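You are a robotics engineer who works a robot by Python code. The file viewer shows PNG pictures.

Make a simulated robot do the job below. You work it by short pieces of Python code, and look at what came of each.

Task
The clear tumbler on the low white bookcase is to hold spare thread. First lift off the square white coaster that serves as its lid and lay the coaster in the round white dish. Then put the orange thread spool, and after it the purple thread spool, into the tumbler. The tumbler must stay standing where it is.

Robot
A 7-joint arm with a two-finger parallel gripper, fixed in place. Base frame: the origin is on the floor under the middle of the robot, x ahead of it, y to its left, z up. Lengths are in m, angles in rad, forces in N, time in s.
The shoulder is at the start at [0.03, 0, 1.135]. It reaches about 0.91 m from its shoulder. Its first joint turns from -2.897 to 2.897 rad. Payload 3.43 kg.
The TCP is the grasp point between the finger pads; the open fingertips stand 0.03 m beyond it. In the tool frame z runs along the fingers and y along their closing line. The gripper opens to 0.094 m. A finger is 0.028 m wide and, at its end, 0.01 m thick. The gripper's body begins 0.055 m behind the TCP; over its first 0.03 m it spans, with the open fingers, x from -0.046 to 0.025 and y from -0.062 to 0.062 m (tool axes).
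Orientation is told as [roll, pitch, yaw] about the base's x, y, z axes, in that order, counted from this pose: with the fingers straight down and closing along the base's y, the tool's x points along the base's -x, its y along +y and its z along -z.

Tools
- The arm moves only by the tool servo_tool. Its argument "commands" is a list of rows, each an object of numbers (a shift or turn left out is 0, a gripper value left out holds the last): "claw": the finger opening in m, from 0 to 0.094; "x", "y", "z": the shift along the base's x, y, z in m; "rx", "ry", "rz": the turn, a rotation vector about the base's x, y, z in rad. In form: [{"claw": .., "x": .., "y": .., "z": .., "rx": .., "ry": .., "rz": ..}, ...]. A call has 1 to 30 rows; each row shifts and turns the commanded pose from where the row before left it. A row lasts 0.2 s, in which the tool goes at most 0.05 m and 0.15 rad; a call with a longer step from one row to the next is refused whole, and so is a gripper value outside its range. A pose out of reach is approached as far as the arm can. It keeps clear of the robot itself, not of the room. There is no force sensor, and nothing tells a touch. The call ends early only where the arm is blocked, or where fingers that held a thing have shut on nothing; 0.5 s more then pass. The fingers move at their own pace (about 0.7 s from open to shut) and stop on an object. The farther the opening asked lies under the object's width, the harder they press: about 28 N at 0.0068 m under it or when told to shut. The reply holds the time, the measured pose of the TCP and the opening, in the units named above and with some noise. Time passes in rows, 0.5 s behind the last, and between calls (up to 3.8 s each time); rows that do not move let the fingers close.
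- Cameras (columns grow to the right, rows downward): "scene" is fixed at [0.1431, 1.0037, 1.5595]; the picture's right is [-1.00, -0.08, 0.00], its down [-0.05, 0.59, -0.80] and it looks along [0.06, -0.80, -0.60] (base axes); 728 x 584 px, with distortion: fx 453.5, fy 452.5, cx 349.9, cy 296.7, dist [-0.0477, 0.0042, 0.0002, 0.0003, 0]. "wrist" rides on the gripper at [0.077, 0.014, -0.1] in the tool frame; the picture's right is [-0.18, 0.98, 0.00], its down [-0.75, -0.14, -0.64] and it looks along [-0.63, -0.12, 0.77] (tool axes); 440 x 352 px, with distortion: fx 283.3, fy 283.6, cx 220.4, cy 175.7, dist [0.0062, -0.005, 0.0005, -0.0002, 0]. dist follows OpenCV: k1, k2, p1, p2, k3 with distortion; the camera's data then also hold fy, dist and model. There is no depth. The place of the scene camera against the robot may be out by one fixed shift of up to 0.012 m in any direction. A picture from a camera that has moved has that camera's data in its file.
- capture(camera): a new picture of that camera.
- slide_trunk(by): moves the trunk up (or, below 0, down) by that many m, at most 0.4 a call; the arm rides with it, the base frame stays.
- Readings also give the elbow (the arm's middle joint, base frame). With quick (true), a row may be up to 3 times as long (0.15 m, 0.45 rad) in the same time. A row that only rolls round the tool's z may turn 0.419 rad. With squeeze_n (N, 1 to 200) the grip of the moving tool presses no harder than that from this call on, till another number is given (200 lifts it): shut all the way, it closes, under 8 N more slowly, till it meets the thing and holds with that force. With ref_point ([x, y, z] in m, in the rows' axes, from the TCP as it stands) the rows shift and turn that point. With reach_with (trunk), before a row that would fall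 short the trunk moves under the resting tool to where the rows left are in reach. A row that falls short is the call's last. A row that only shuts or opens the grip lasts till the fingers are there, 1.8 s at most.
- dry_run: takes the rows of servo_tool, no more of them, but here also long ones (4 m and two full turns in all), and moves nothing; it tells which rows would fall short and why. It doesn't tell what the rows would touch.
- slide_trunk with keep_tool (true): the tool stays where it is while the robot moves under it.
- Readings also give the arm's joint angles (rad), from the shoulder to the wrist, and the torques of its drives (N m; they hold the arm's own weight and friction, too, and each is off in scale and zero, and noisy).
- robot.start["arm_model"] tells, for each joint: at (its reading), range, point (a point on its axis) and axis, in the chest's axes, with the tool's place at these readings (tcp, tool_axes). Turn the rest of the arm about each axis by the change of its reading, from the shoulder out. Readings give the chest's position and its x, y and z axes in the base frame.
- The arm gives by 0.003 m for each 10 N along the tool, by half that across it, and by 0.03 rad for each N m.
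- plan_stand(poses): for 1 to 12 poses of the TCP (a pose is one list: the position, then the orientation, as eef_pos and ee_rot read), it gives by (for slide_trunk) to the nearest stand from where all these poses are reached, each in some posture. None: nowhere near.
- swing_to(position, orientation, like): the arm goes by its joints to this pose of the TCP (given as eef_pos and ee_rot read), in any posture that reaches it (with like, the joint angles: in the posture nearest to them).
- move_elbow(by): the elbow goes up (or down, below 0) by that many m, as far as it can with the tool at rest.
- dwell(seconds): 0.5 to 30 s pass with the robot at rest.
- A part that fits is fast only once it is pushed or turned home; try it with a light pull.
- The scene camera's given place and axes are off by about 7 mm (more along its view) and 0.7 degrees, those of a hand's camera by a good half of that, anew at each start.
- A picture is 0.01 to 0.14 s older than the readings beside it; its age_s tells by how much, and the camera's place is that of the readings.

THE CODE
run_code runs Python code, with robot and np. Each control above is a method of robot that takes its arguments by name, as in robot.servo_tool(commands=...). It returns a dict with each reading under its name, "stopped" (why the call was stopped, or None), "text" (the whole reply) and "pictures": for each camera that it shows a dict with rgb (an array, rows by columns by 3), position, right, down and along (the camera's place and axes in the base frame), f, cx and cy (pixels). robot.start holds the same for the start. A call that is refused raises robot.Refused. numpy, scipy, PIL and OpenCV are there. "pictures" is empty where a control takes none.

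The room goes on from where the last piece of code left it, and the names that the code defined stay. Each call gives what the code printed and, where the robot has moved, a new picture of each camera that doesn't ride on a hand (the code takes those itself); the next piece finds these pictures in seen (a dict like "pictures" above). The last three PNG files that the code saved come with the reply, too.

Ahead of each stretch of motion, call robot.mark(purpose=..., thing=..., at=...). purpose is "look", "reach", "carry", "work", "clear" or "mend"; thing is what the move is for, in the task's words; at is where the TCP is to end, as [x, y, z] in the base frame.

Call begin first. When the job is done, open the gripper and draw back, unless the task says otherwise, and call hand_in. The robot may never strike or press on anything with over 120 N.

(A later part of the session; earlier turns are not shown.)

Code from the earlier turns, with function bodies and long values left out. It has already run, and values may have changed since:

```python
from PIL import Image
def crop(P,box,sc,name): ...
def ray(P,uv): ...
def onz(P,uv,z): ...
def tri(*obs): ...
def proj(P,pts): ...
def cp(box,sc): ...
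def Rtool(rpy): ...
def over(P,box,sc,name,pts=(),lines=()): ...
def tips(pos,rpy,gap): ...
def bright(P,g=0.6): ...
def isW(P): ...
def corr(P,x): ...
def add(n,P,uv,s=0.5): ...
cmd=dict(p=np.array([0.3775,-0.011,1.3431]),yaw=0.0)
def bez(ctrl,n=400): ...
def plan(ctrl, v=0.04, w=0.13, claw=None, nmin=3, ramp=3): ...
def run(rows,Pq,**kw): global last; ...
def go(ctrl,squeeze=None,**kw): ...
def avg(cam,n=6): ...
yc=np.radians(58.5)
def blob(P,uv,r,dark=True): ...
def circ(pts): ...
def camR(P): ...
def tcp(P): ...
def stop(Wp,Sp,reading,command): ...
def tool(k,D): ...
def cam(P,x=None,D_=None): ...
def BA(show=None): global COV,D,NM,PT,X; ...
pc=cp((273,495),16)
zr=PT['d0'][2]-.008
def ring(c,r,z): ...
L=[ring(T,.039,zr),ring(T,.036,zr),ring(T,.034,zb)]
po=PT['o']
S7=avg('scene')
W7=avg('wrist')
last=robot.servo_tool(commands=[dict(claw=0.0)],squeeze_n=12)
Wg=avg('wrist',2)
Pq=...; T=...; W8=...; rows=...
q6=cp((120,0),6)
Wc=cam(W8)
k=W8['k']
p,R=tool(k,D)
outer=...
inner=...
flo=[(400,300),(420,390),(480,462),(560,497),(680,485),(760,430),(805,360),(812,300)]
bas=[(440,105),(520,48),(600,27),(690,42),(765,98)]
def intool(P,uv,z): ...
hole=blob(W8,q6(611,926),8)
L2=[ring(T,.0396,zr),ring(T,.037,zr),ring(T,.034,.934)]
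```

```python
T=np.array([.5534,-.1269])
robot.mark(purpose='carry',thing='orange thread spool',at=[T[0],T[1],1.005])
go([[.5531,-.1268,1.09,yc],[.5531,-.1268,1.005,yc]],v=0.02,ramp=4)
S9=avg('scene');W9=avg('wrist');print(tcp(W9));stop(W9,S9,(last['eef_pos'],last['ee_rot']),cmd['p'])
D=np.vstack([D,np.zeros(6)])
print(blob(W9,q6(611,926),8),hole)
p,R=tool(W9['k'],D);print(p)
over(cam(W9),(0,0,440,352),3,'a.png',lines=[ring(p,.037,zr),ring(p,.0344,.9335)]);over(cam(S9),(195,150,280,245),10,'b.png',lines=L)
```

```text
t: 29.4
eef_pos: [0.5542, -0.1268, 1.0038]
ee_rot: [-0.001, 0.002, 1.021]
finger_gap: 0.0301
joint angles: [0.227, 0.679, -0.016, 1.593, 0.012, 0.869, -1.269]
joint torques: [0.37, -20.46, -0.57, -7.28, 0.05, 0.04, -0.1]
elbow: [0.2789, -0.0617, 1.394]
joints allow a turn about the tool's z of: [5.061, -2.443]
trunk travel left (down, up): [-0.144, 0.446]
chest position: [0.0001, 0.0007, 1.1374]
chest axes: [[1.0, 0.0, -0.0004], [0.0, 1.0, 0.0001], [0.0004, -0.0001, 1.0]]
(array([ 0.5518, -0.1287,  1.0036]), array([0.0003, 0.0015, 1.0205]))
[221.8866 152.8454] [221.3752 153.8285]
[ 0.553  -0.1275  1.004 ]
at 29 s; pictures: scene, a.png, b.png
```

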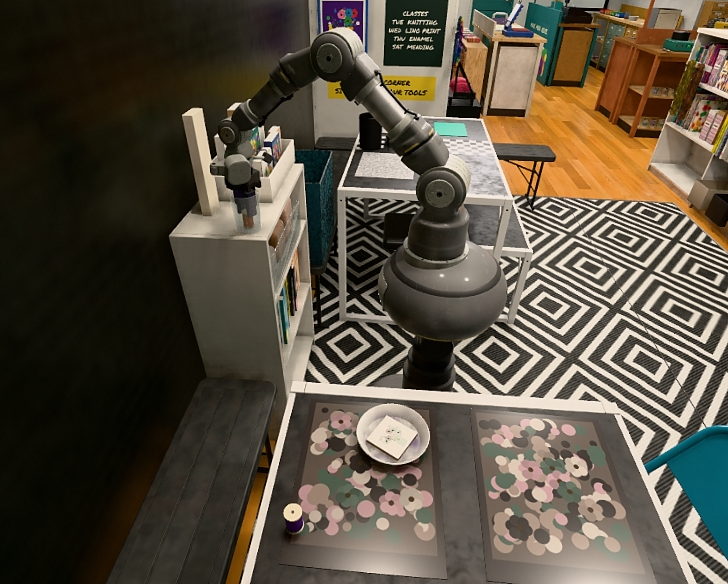

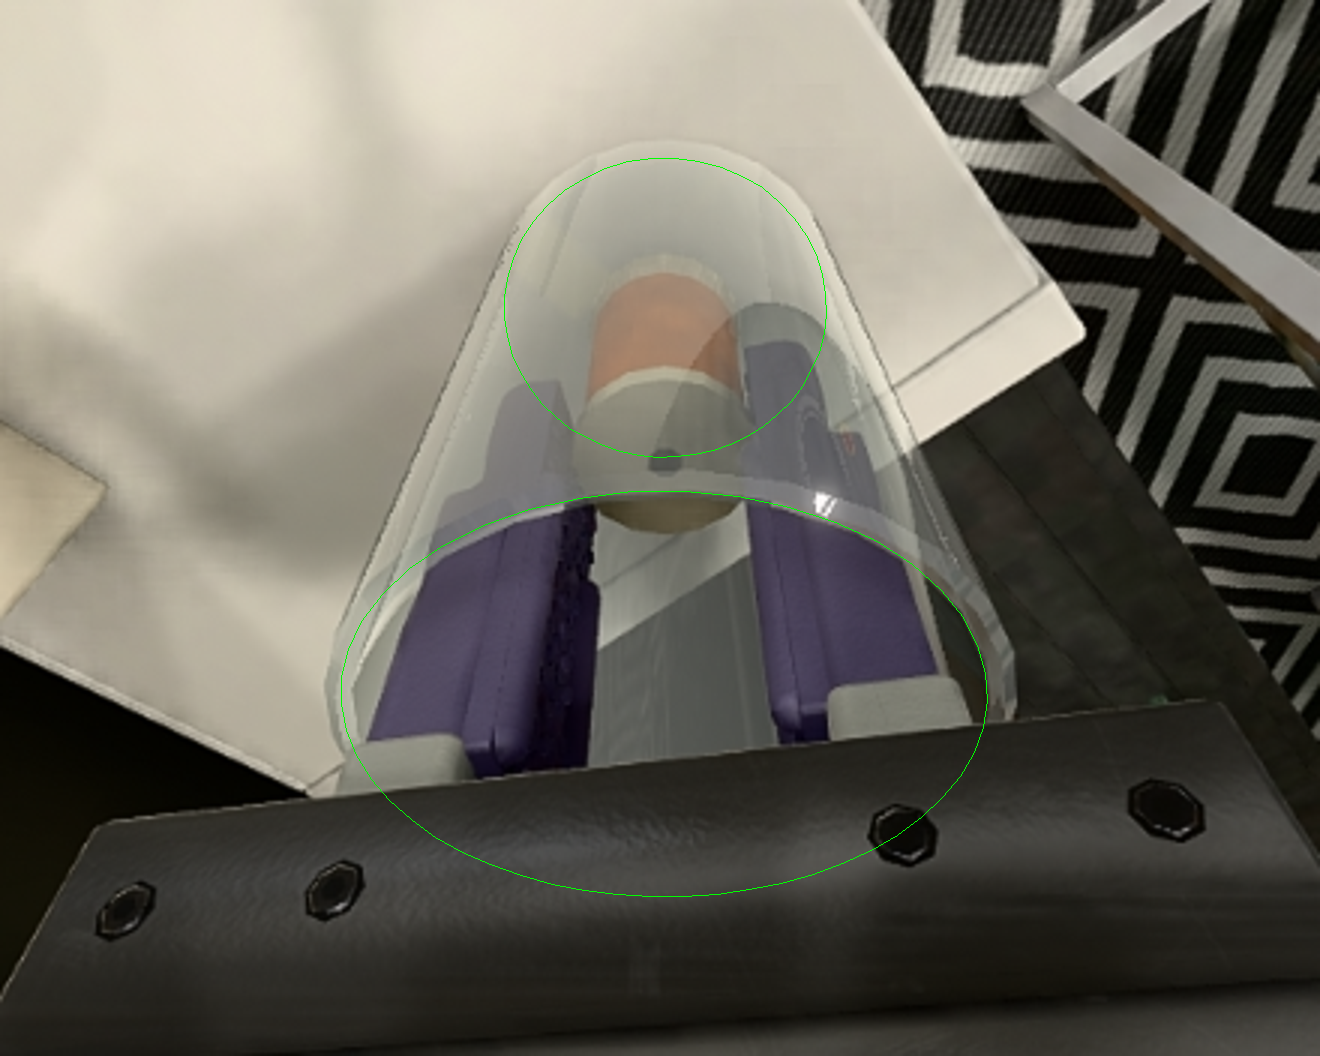

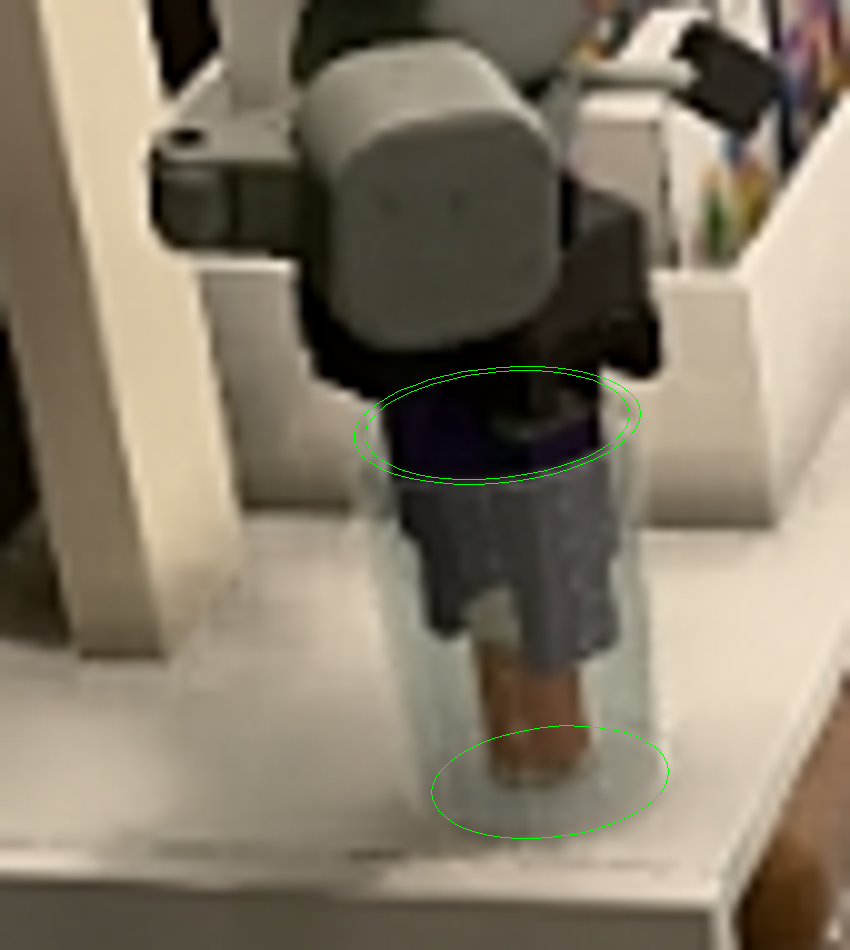

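```python
robot.mark(purpose='clear',thing='orange thread spool',at=[T[0],T[1],1.10])
last=robot.servo_tool(commands=[dict(claw=0.0345)]);print(last['text'])
S10=avg('scene');W10=avg('wrist')
print(blob(W10,q6(611,926),8))
u=blob(S10,pc(315,271),3);pp=onz(cam(S10),u,po[2]);print(u,pp)
crop(W10,(100,30,350,270),4,'a.png');over(cam(S10),(195,150,280,245),10,'b.png',lines=L)
```

```text
t: 30.1
eef_pos: [0.5544, -0.1269, 1.0038]
ee_rot: [-0.001, 0.002, 1.021]
finger_gap: 0.0328
joint angles: [0.227, 0.679, -0.016, 1.593, 0.012, 0.869, -1.269]
joint torques: [0.35, -20.86, -0.92, -7.42, 0.0, 0.07, -0.13]
elbow: [0.2789, -0.0617, 1.394]
joints allow a turn about the tool's z of: [5.061, -2.443]
trunk travel left (down, up): [-0.144, 0.446]
chest position: [-0.0, 0.0008, 1.1374]
chest axes: [[1.0, 0.0, -0.0003], [0.0, 1.0, 0.0], [0.0003, 0.0, 1.0]]
[221.2509 152.4783]
[292.2556 511.5631] [0.288  0.6286 0.8031]
at 30 s; pictures: scene, a.png, b.png
```

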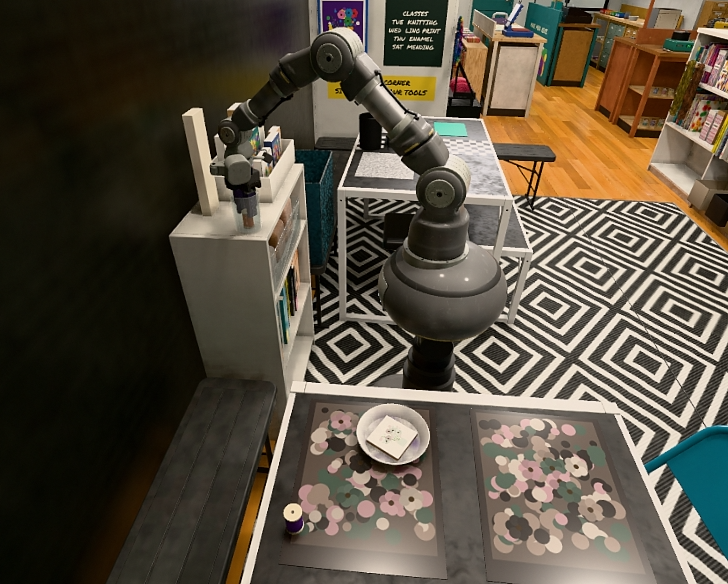

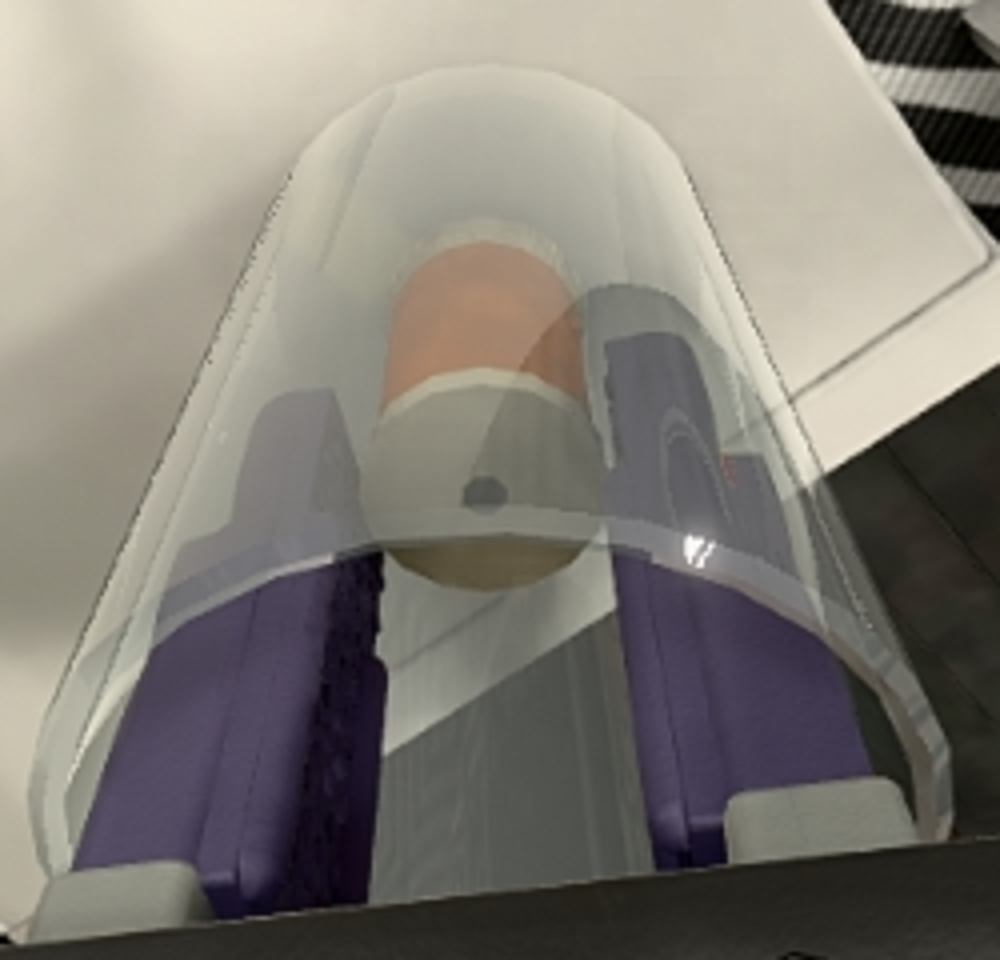

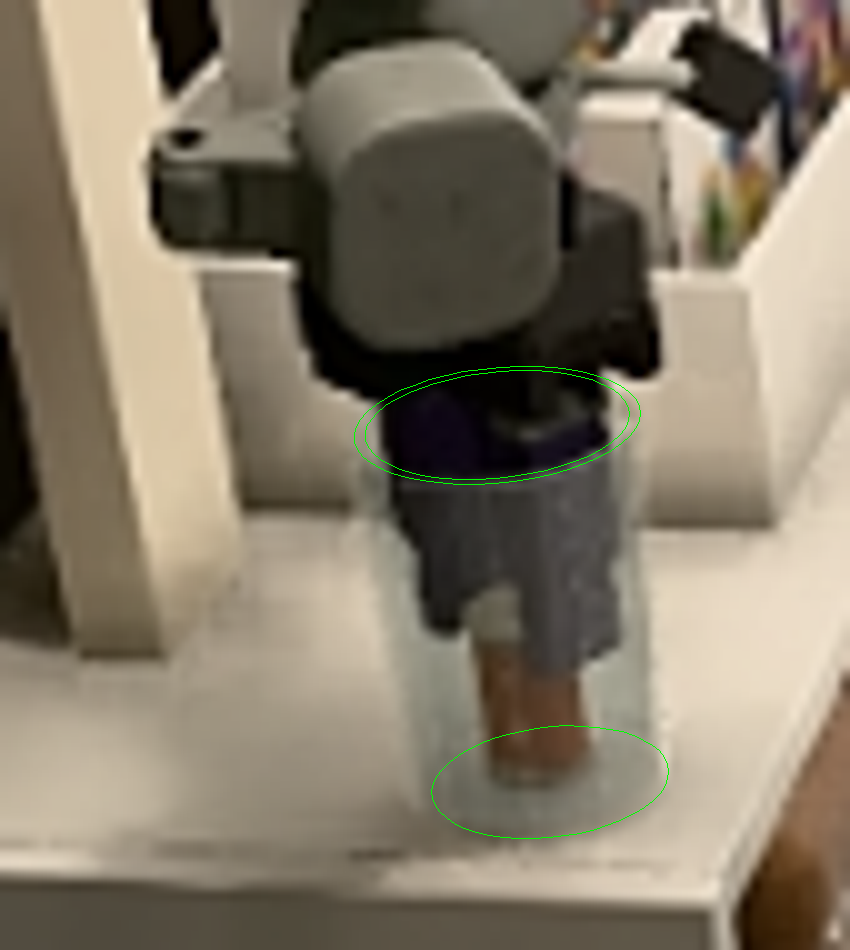

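```python
robot.mark(purpose='clear',thing='orange thread spool',at=[T[0],T[1],1.09])
go([[.5531,-.1268,1.09,yc]],v=0.024,ramp=3)
S11=avg('scene');W11=avg('wrist');stop(W11,S11,(last['eef_pos'],last['ee_rot']),cmd['p']);D=np.vstack([D,np.zeros(6)])
over(cam(W11),(120,0,320,200),5,'a.png',lines=[ring(T,.037,zr),ring(T,.0157,.9845)]);over(cam(S11),(195,150,280,245),10,'b.png',lines=L)
print(blob(S11,pc(315,271),3))
rows,Pq=plan([[.5531,-.1268,1.135,yc],[.53,0.02,1.14,yc],[.38,.45,1.02,yc],[pp[0],pp[1],.93,yc],[pp[0],pp[1],.86,yc]],v=0.045,ramp=4)
rows[4]['claw']=0.056
print(len(rows),robot.dry_run(commands=rows+[dict(z=-.04)])['text'])
```

```text
t: 31.8
eef_pos: [0.5545, -0.1273, 1.0884]
ee_rot: [-0.001, 0.002, 1.021]
finger_gap: 0.0328
joint angles: [0.23, 0.567, -0.01, 1.511, 0.007, 1.063, -1.264]
joint torques: [0.86, -20.18, -0.93, -8.96, -0.02, 0.11, -0.08]
elbow: [0.2484, -0.0559, 1.4252]
joints allow a turn about the tool's z of: [4.887, -2.443]
trunk travel left (down, up): [-0.144, 0.446]
chest position: [-0.0, 0.0007, 1.1374]
chest axes: [[1.0, 0.0, -0.0003], [0.0, 1.0, 0.0001], [0.0003, -0.0001, 1.0]]
[292.2589 511.5643]
24 every row is in reach
at 32 s; pictures: scene, a.png, b.png
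```

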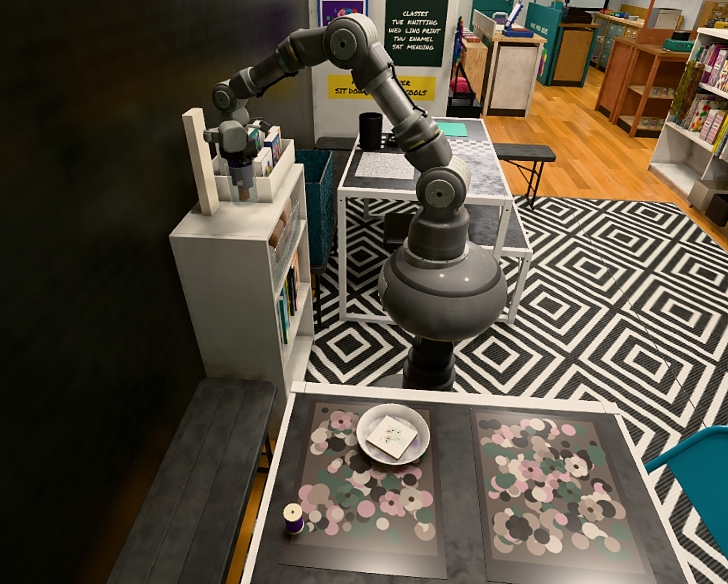

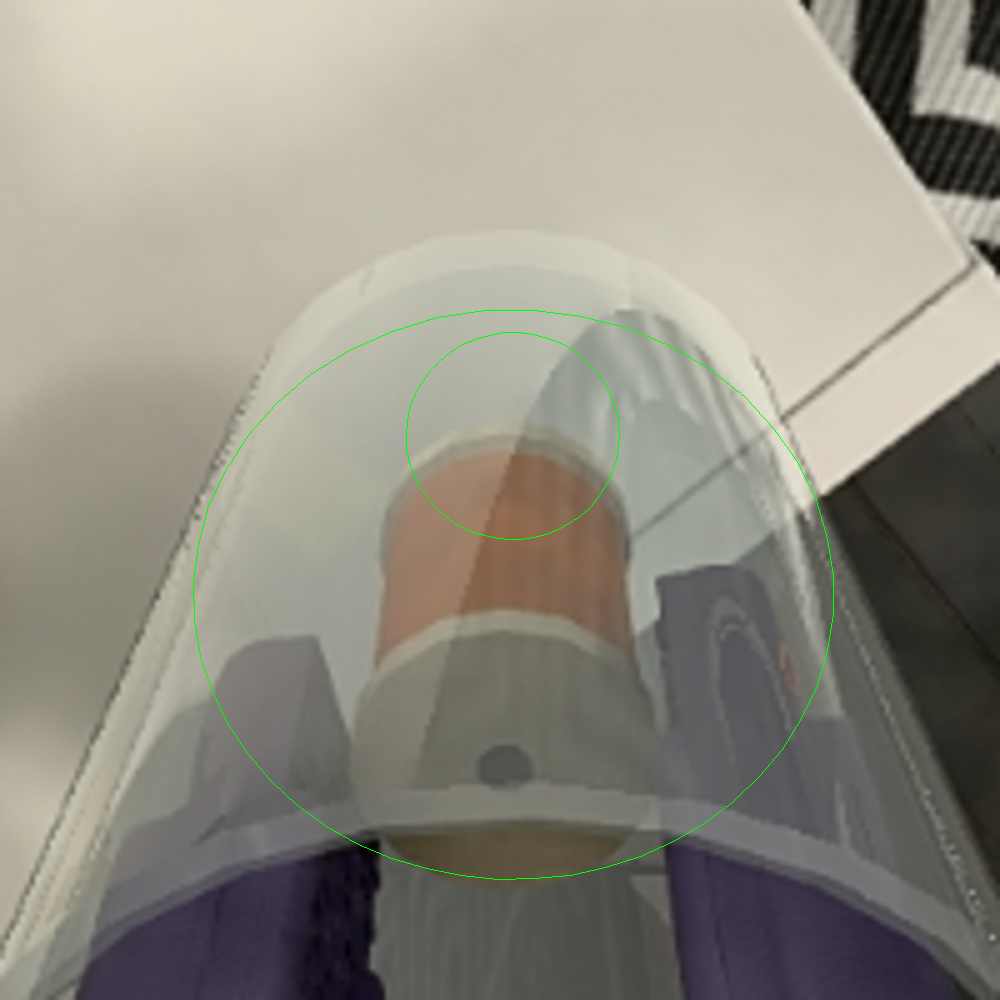

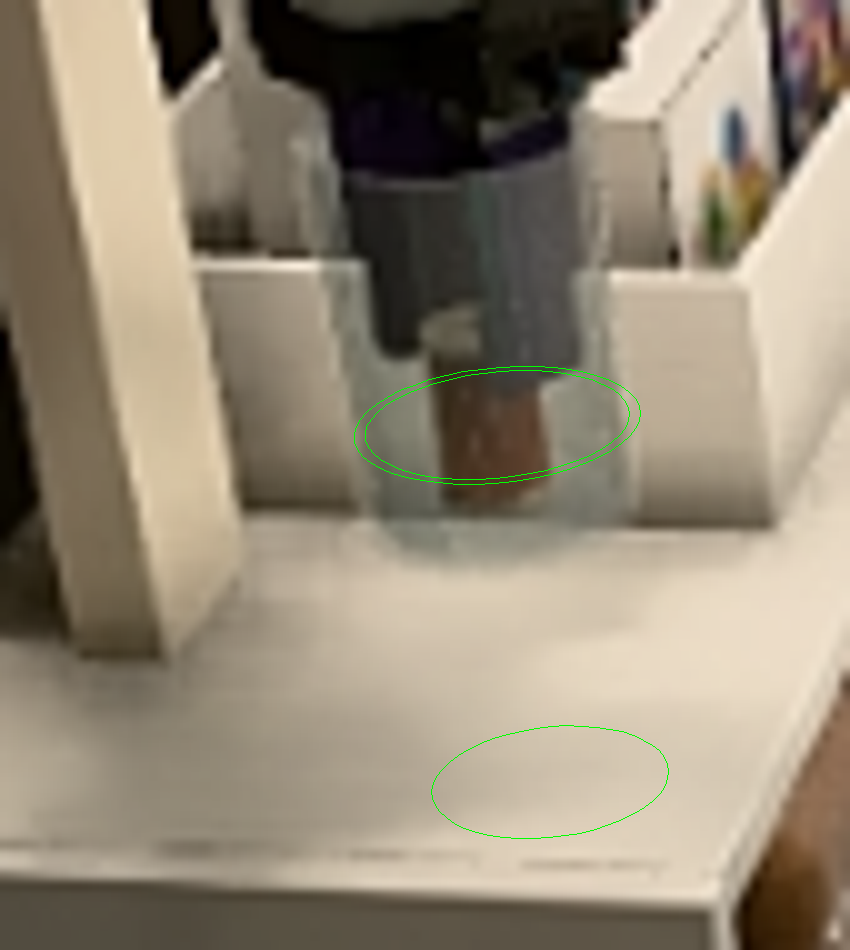

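```python
robot.mark(purpose='mend',thing='clear tumbler',at=[T[0],T[1],1.005])
go([[.5531,-.1268,1.005,yc]],v=0.02,ramp=4)
S12=avg('scene');W12=avg('wrist')
crop(W12,(100,30,350,270),4,'a.png');over(cam(S12),(195,150,280,245),10,'b.png',lines=L)
Image.fromarray(np.clip(128+3*(W12['rgb'].astype(int)-W10['rgb']),0,255).astype(np.uint8)).resize((1320,1056)).save('c.png')
```

```text
t: 33.8
eef_pos: [0.5536, -0.1276, 1.0041]
ee_rot: [-0.001, 0.002, 1.021]
finger_gap: 0.0332
joint angles: [0.216, 0.679, -0.03, 1.59, 0.024, 0.871, -1.278]
joint torques: [1.05, -20.89, -1.04, -7.28, -0.05, 0.07, -0.14]
elbow: [0.2815, -0.0513, 1.3935]
joints allow a turn about the tool's z of: [5.061, -2.443]
trunk travel left (down, up): [-0.144, 0.446]
chest position: [-0.0, 0.0008, 1.1369]
chest axes: [[1.0, 0.0, -0.0003], [0.0, 1.0, 0.0], [0.0003, 0.0, 1.0]]
at 34 s; pictures: scene, a.png, b.png, c.png
```

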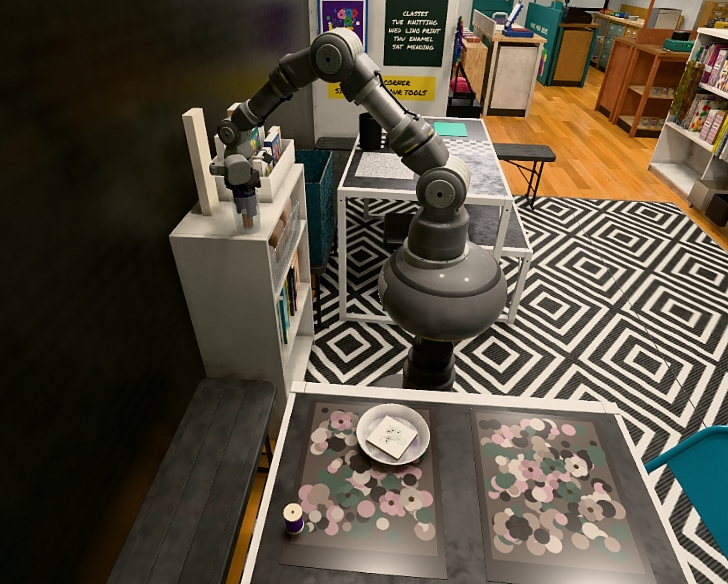

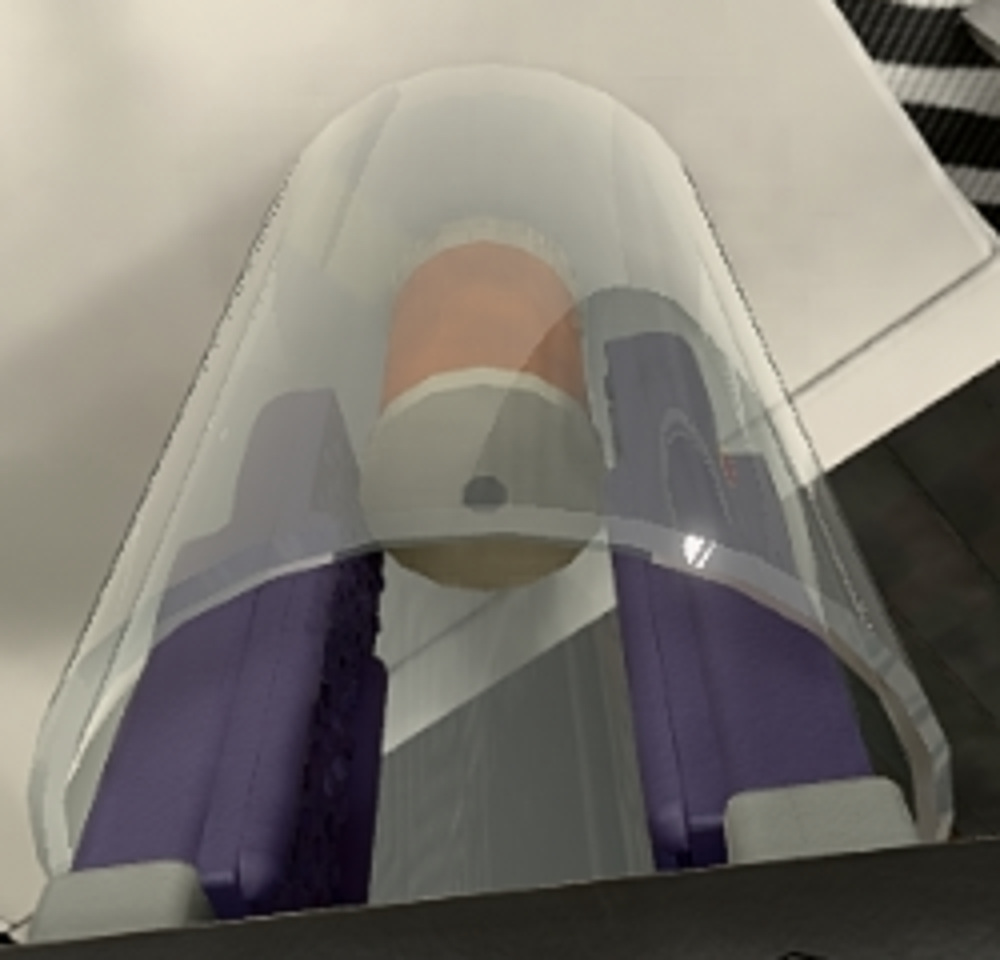

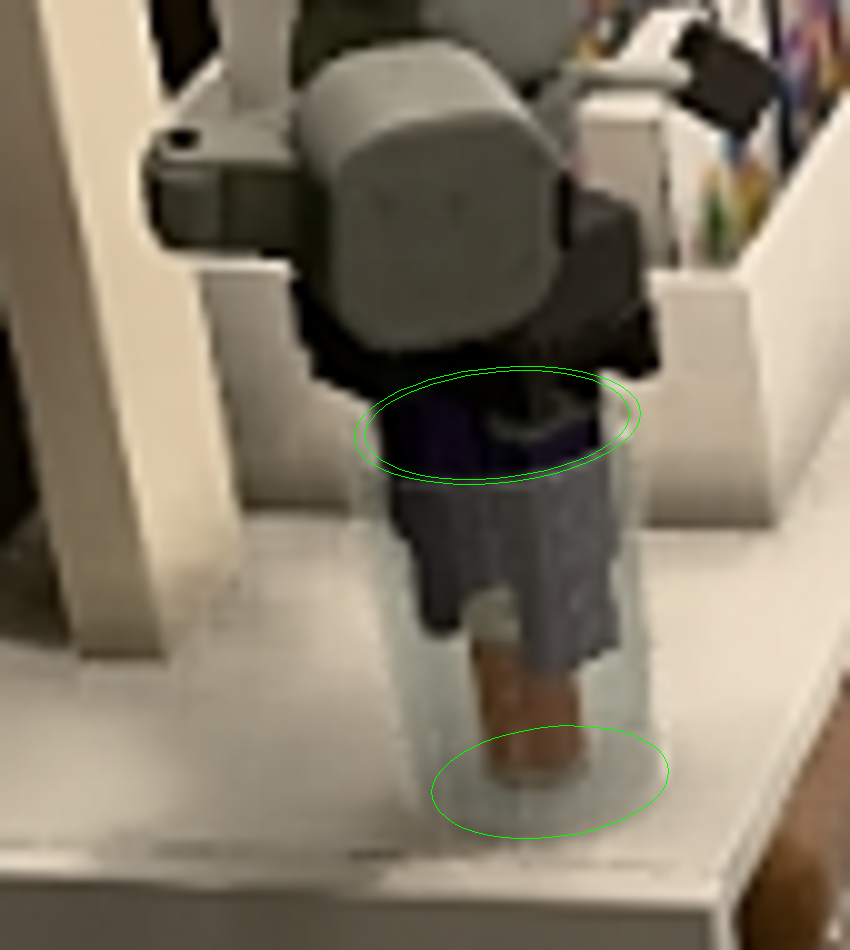

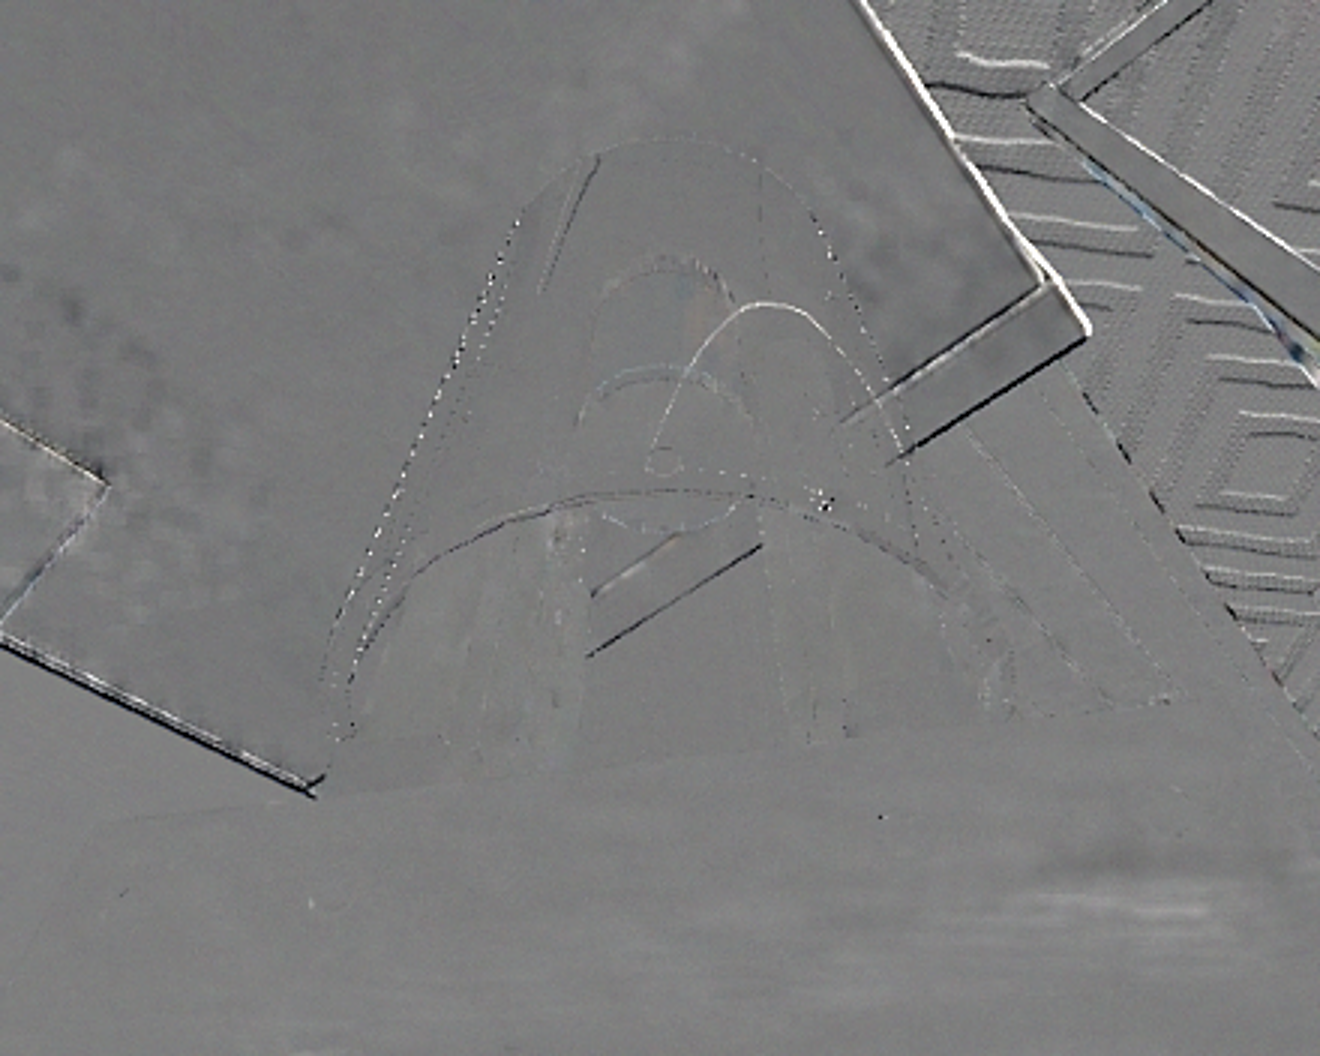

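```python
robot.mark(purpose='mend',thing='clear tumbler',at=[T[0],T[1],1.005])
last=robot.servo_tool(commands=[dict(claw=0.03145)]);print(last['text'])
W13=avg('wrist')
crop(W13,(100,30,350,270),4,'a.png')
Image.fromarray(np.clip(128+3*(W13['rgb'].astype(int)-W12['rgb']),0,255).astype(np.uint8)).resize((1320,1056)).save('c.png')
```

```text
t: 34.6
eef_pos: [0.5535, -0.1277, 1.0041]
ee_rot: [-0.001, 0.002, 1.021]
finger_gap: 0.0309
joint angles: [0.216, 0.681, -0.03, 1.59, 0.024, 0.871, -1.278]
joint torques: [0.31, -20.21, -0.82, -7.7, 0.02, -0.01, -0.06]
elbow: [0.2815, -0.0513, 1.3935]
joints allow a turn about the tool's z of: [5.061, -2.443]
trunk travel left (down, up): [-0.144, 0.446]
chest position: [-0.0, 0.0007, 1.1369]
chest axes: [[1.0, 0.0, -0.0002], [0.0, 1.0, 0.0001], [0.0002, -0.0001, 1.0]]
at 35 s; pictures: scene, a.png, c.png
```

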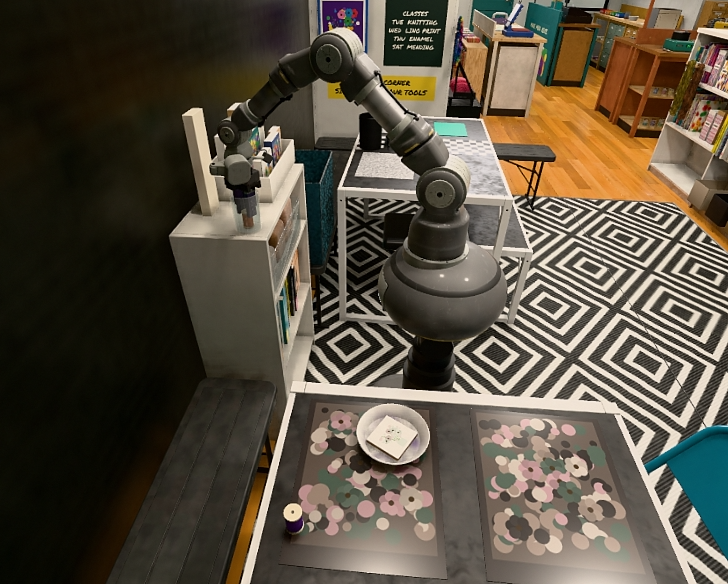

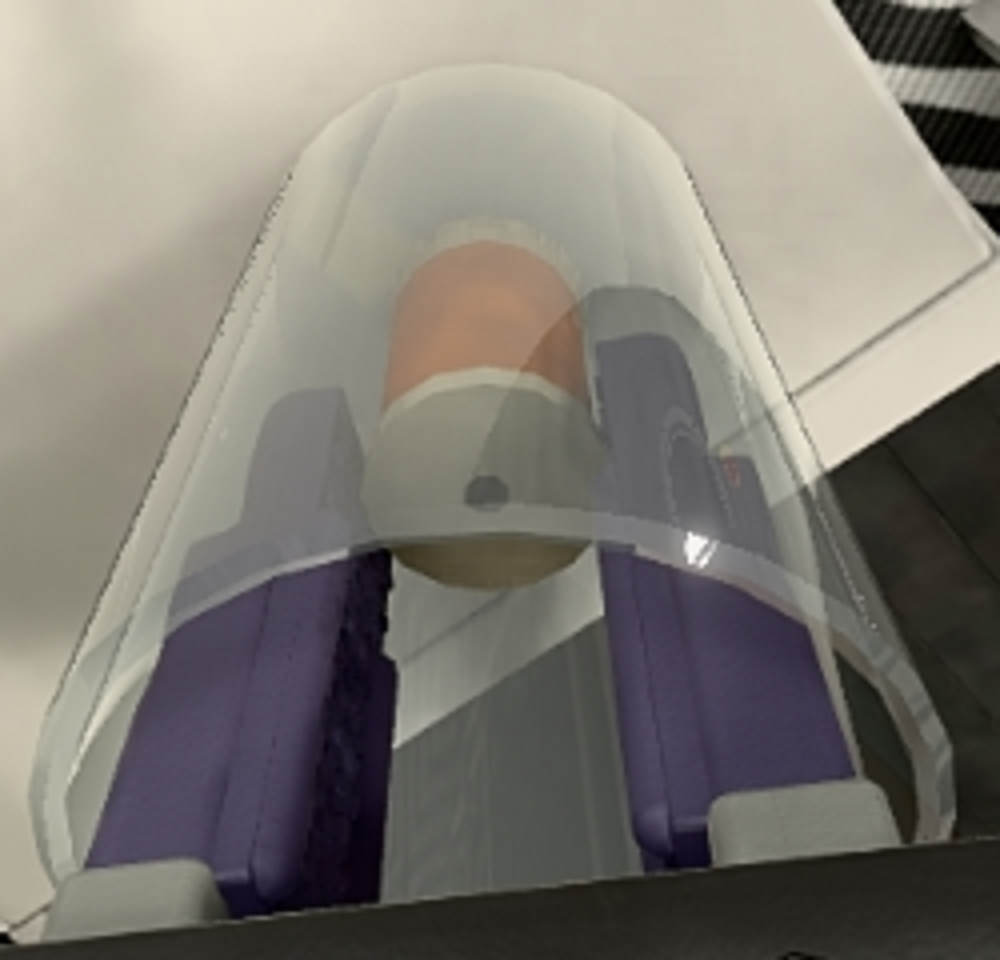

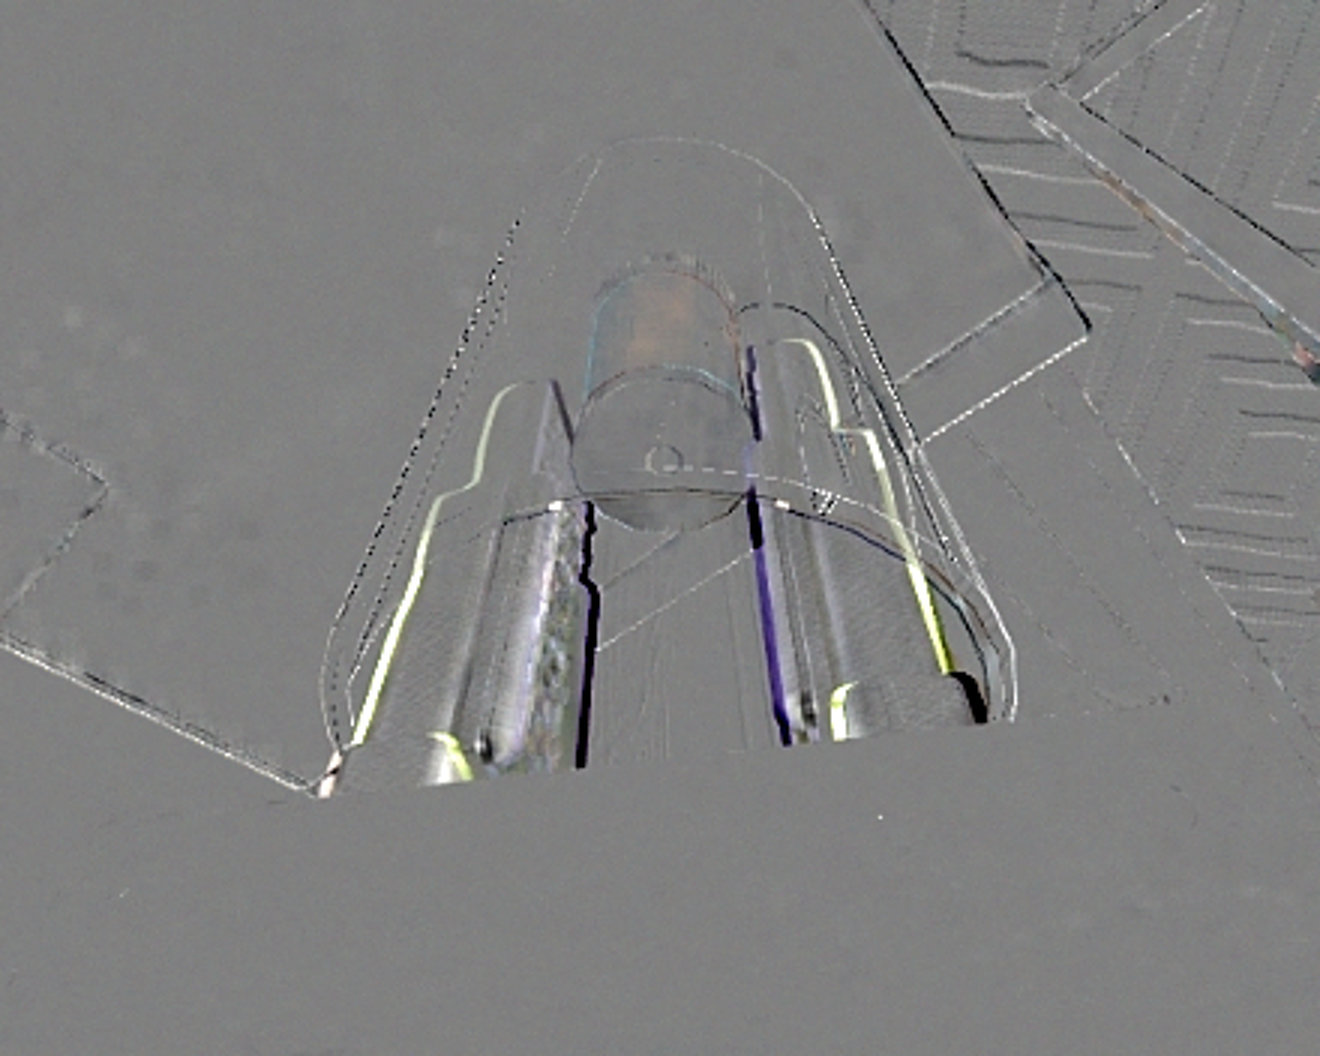

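```python
robot.mark(purpose='mend',thing='orange thread spool',at=[T[0],T[1],1.0195])
go([[.5531,-.1268,1.0195,yc]],v=0.01,ramp=2)
S14=avg('scene');W14=avg('wrist')
crop(W14,(100,30,350,270),4,'a.png');over(cam(S14),(195,150,280,245),10,'b.png',lines=L)
```

```text
t: 35.6
eef_pos: [0.5537, -0.1267, 1.0193]
ee_rot: [-0.001, 0.002, 1.021]
finger_gap: 0.0309
joint angles: [0.216, 0.656, -0.03, 1.583, 0.023, 0.901, -1.276]
joint torques: [0.29, -20.83, -0.82, -7.88, -0.01, 0.09, -0.02]
elbow: [0.275, -0.055, 1.3983]
joints allow a turn about the tool's z of: [5.061, -2.443]
trunk travel left (down, up): [-0.144, 0.446]
chest position: [-0.0, 0.0007, 1.1369]
chest axes: [[1.0, 0.0, -0.0002], [0.0, 1.0, 0.0001], [0.0002, -0.0001, 1.0]]
at 36 s; pictures: scene, a.png, b.png
```

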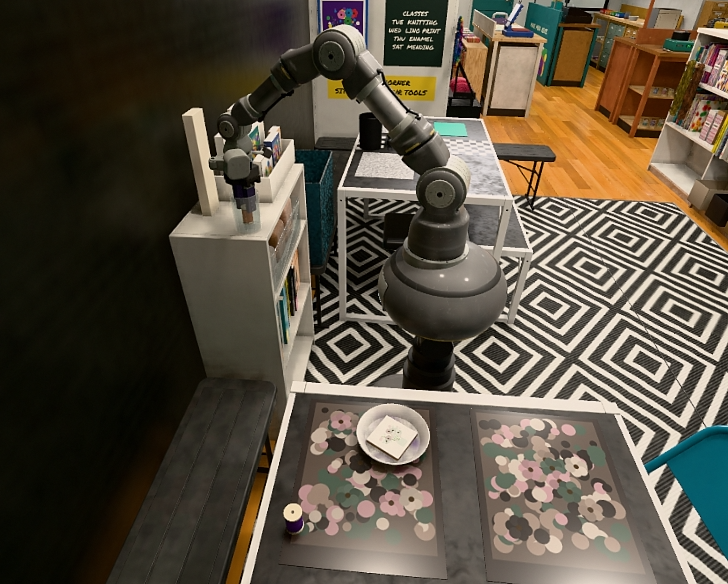

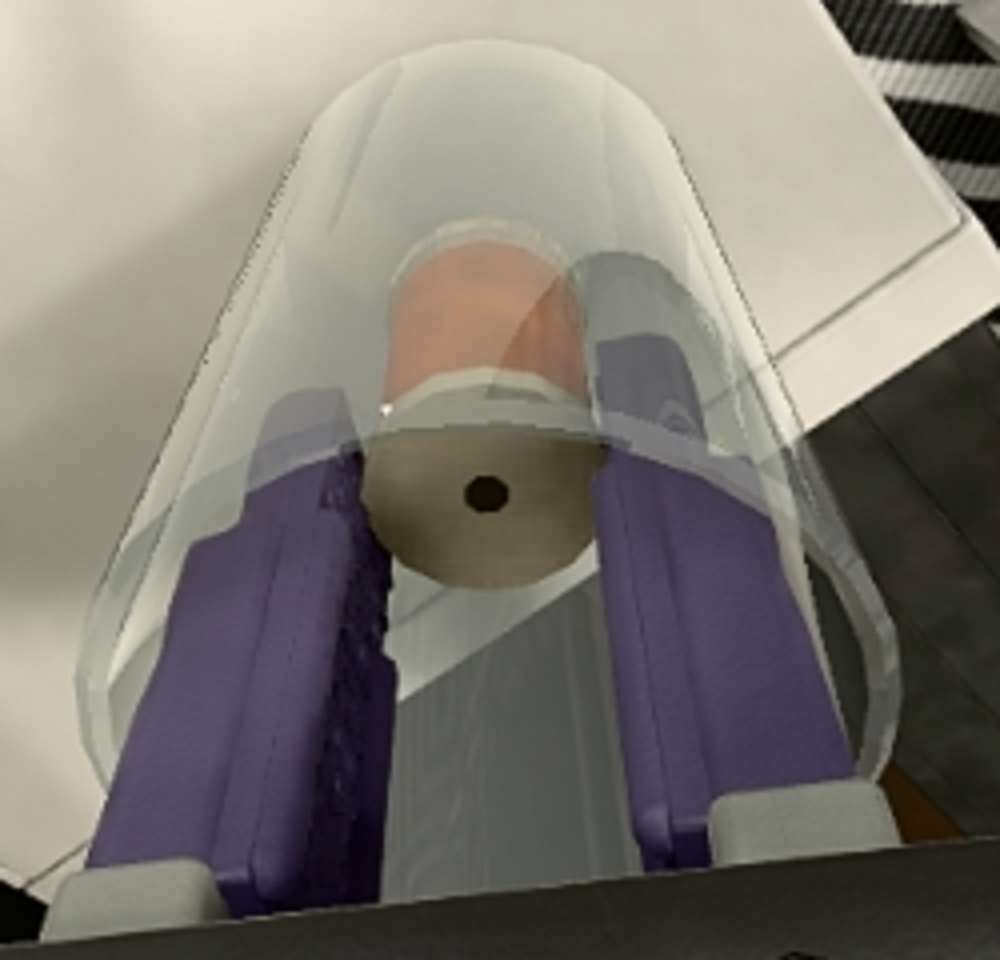

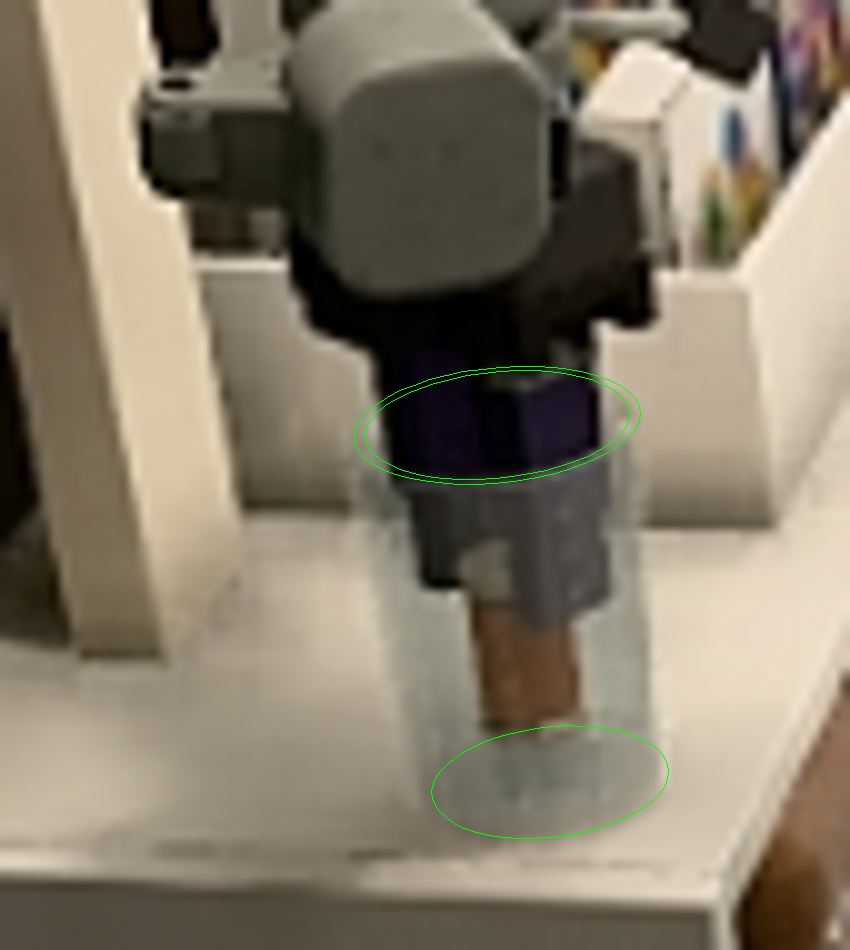

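```python
robot.mark(purpose='clear',thing='orange thread spool',at=[T[0],T[1],1.0195])
last=robot.servo_tool(commands=[dict(claw=0.0345)]);print(last['text'])
S15=avg('scene');W15=avg('wrist')
crop(W15,(100,30,350,270),4,'a.png');over(cam(S15),(195,150,280,245),10,'b.png',lines=L)
```

```text
t: 36.2
eef_pos: [0.5538, -0.1266, 1.0183]
ee_rot: [-0.001, 0.002, 1.021]
finger_gap: 0.0341
joint angles: [0.216, 0.656, -0.03, 1.581, 0.023, 0.904, -1.276]
joint torques: [0.34, -21.06, -0.91, -7.09, 0.01, -0.06, -0.07]
elbow: [0.275, -0.055, 1.3983]
joints allow a turn about the tool's z of: [5.061, -2.443]
trunk travel left (down, up): [-0.144, 0.446]
chest position: [-0.0, 0.0007, 1.1369]
chest axes: [[1.0, 0.0, -0.0003], [0.0, 1.0, 0.0], [0.0003, 0.0, 1.0]]
at 36 s; pictures: scene, a.png, b.png
```

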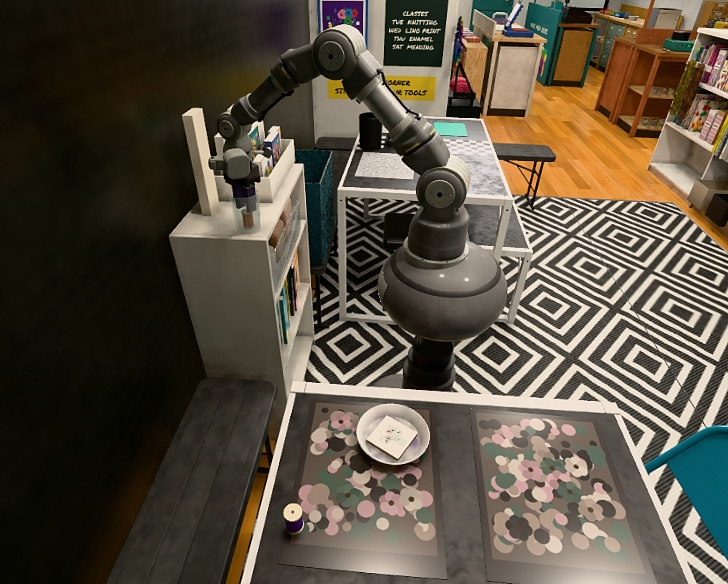

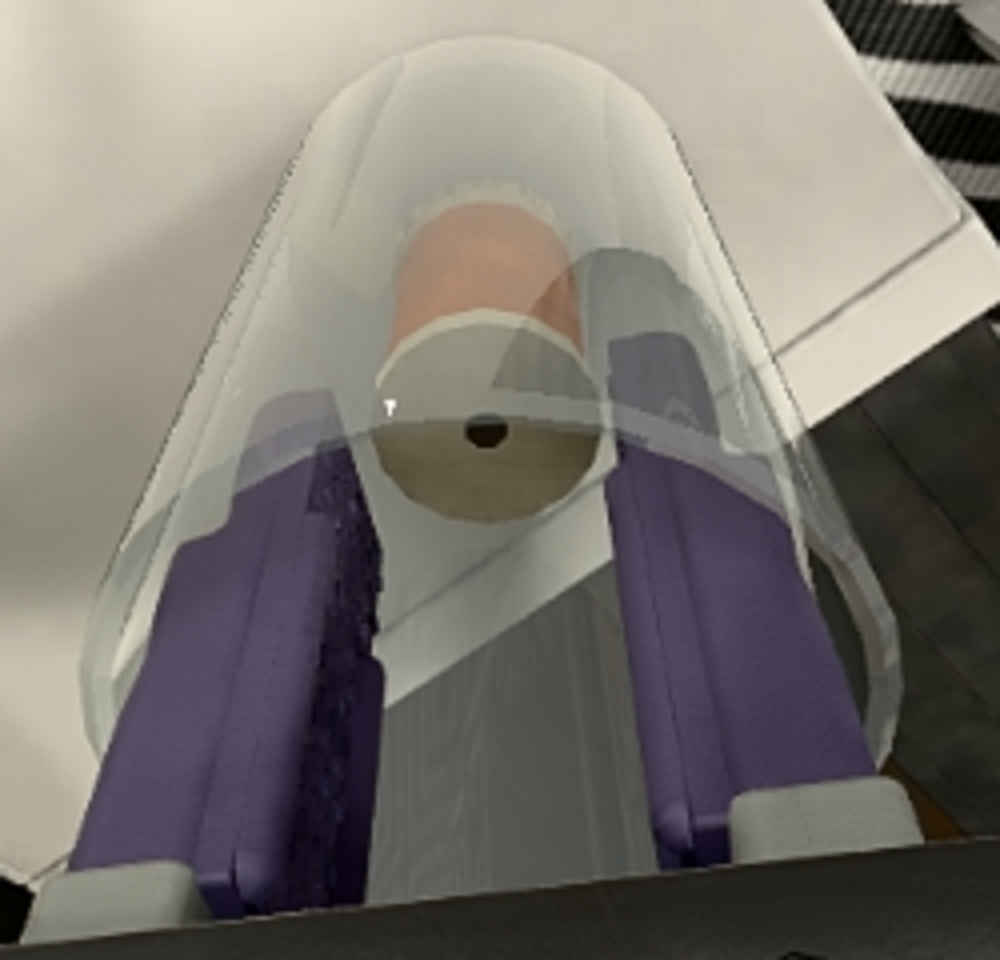

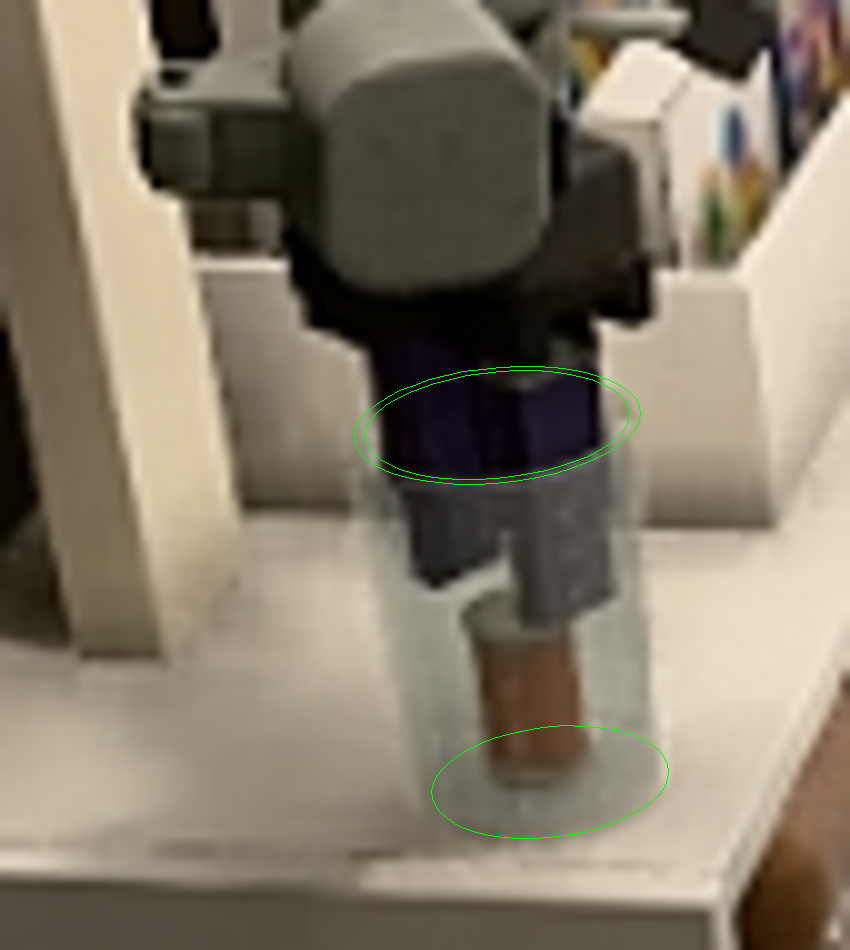

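```python
robot.mark(purpose='clear',thing='orange thread spool',at=[T[0],T[1],1.085])
last=robot.servo_tool(commands=[dict(claw=0.026)]);print(last['finger_gap'],last['stopped'])
if last['finger_gap']<0.028:
    go([[.5531,-.1268,1.085,yc]],v=0.024,ramp=3)
S16=avg('scene');W16=avg('wrist');stop(W16,S16,(last['eef_pos'],last['ee_rot']),cmd['p']);D=np.vstack([D,np.zeros(6)])
over(cam(W16),(120,0,320,200),5,'a.png',lines=[ring(T,.037,zr),ring(T,.0157,.9845)]);over(cam(S16),(195,150,280,245),10,'b.png',lines=L)
print(blob(S16,pc(315,271),3))
```

```text
0.0258 None
t: 38.5
eef_pos: [0.5536, -0.1262, 1.0836]
ee_rot: [-0.001, 0.002, 1.021]
finger_gap: 0.0258
joint angles: [0.218, 0.571, -0.026, 1.52, 0.016, 1.051, -1.271]
joint torques: [0.28, -19.74, -1.11, -8.58, 0.0, 0.07, -0.07]
elbow: [0.2487, -0.0492, 1.4207]
joints allow a turn about the tool's z of: [4.887, -2.443]
trunk travel left (down, up): [-0.144, 0.446]
chest position: [-0.0, 0.0007, 1.1369]
chest axes: [[1.0, 0.0, -0.0003], [0.0, 1.0, 0.0001], [0.0003, -0.0001, 1.0]]
[292.258  511.5623]
at 38 s; pictures: scene, a.png, b.png
```

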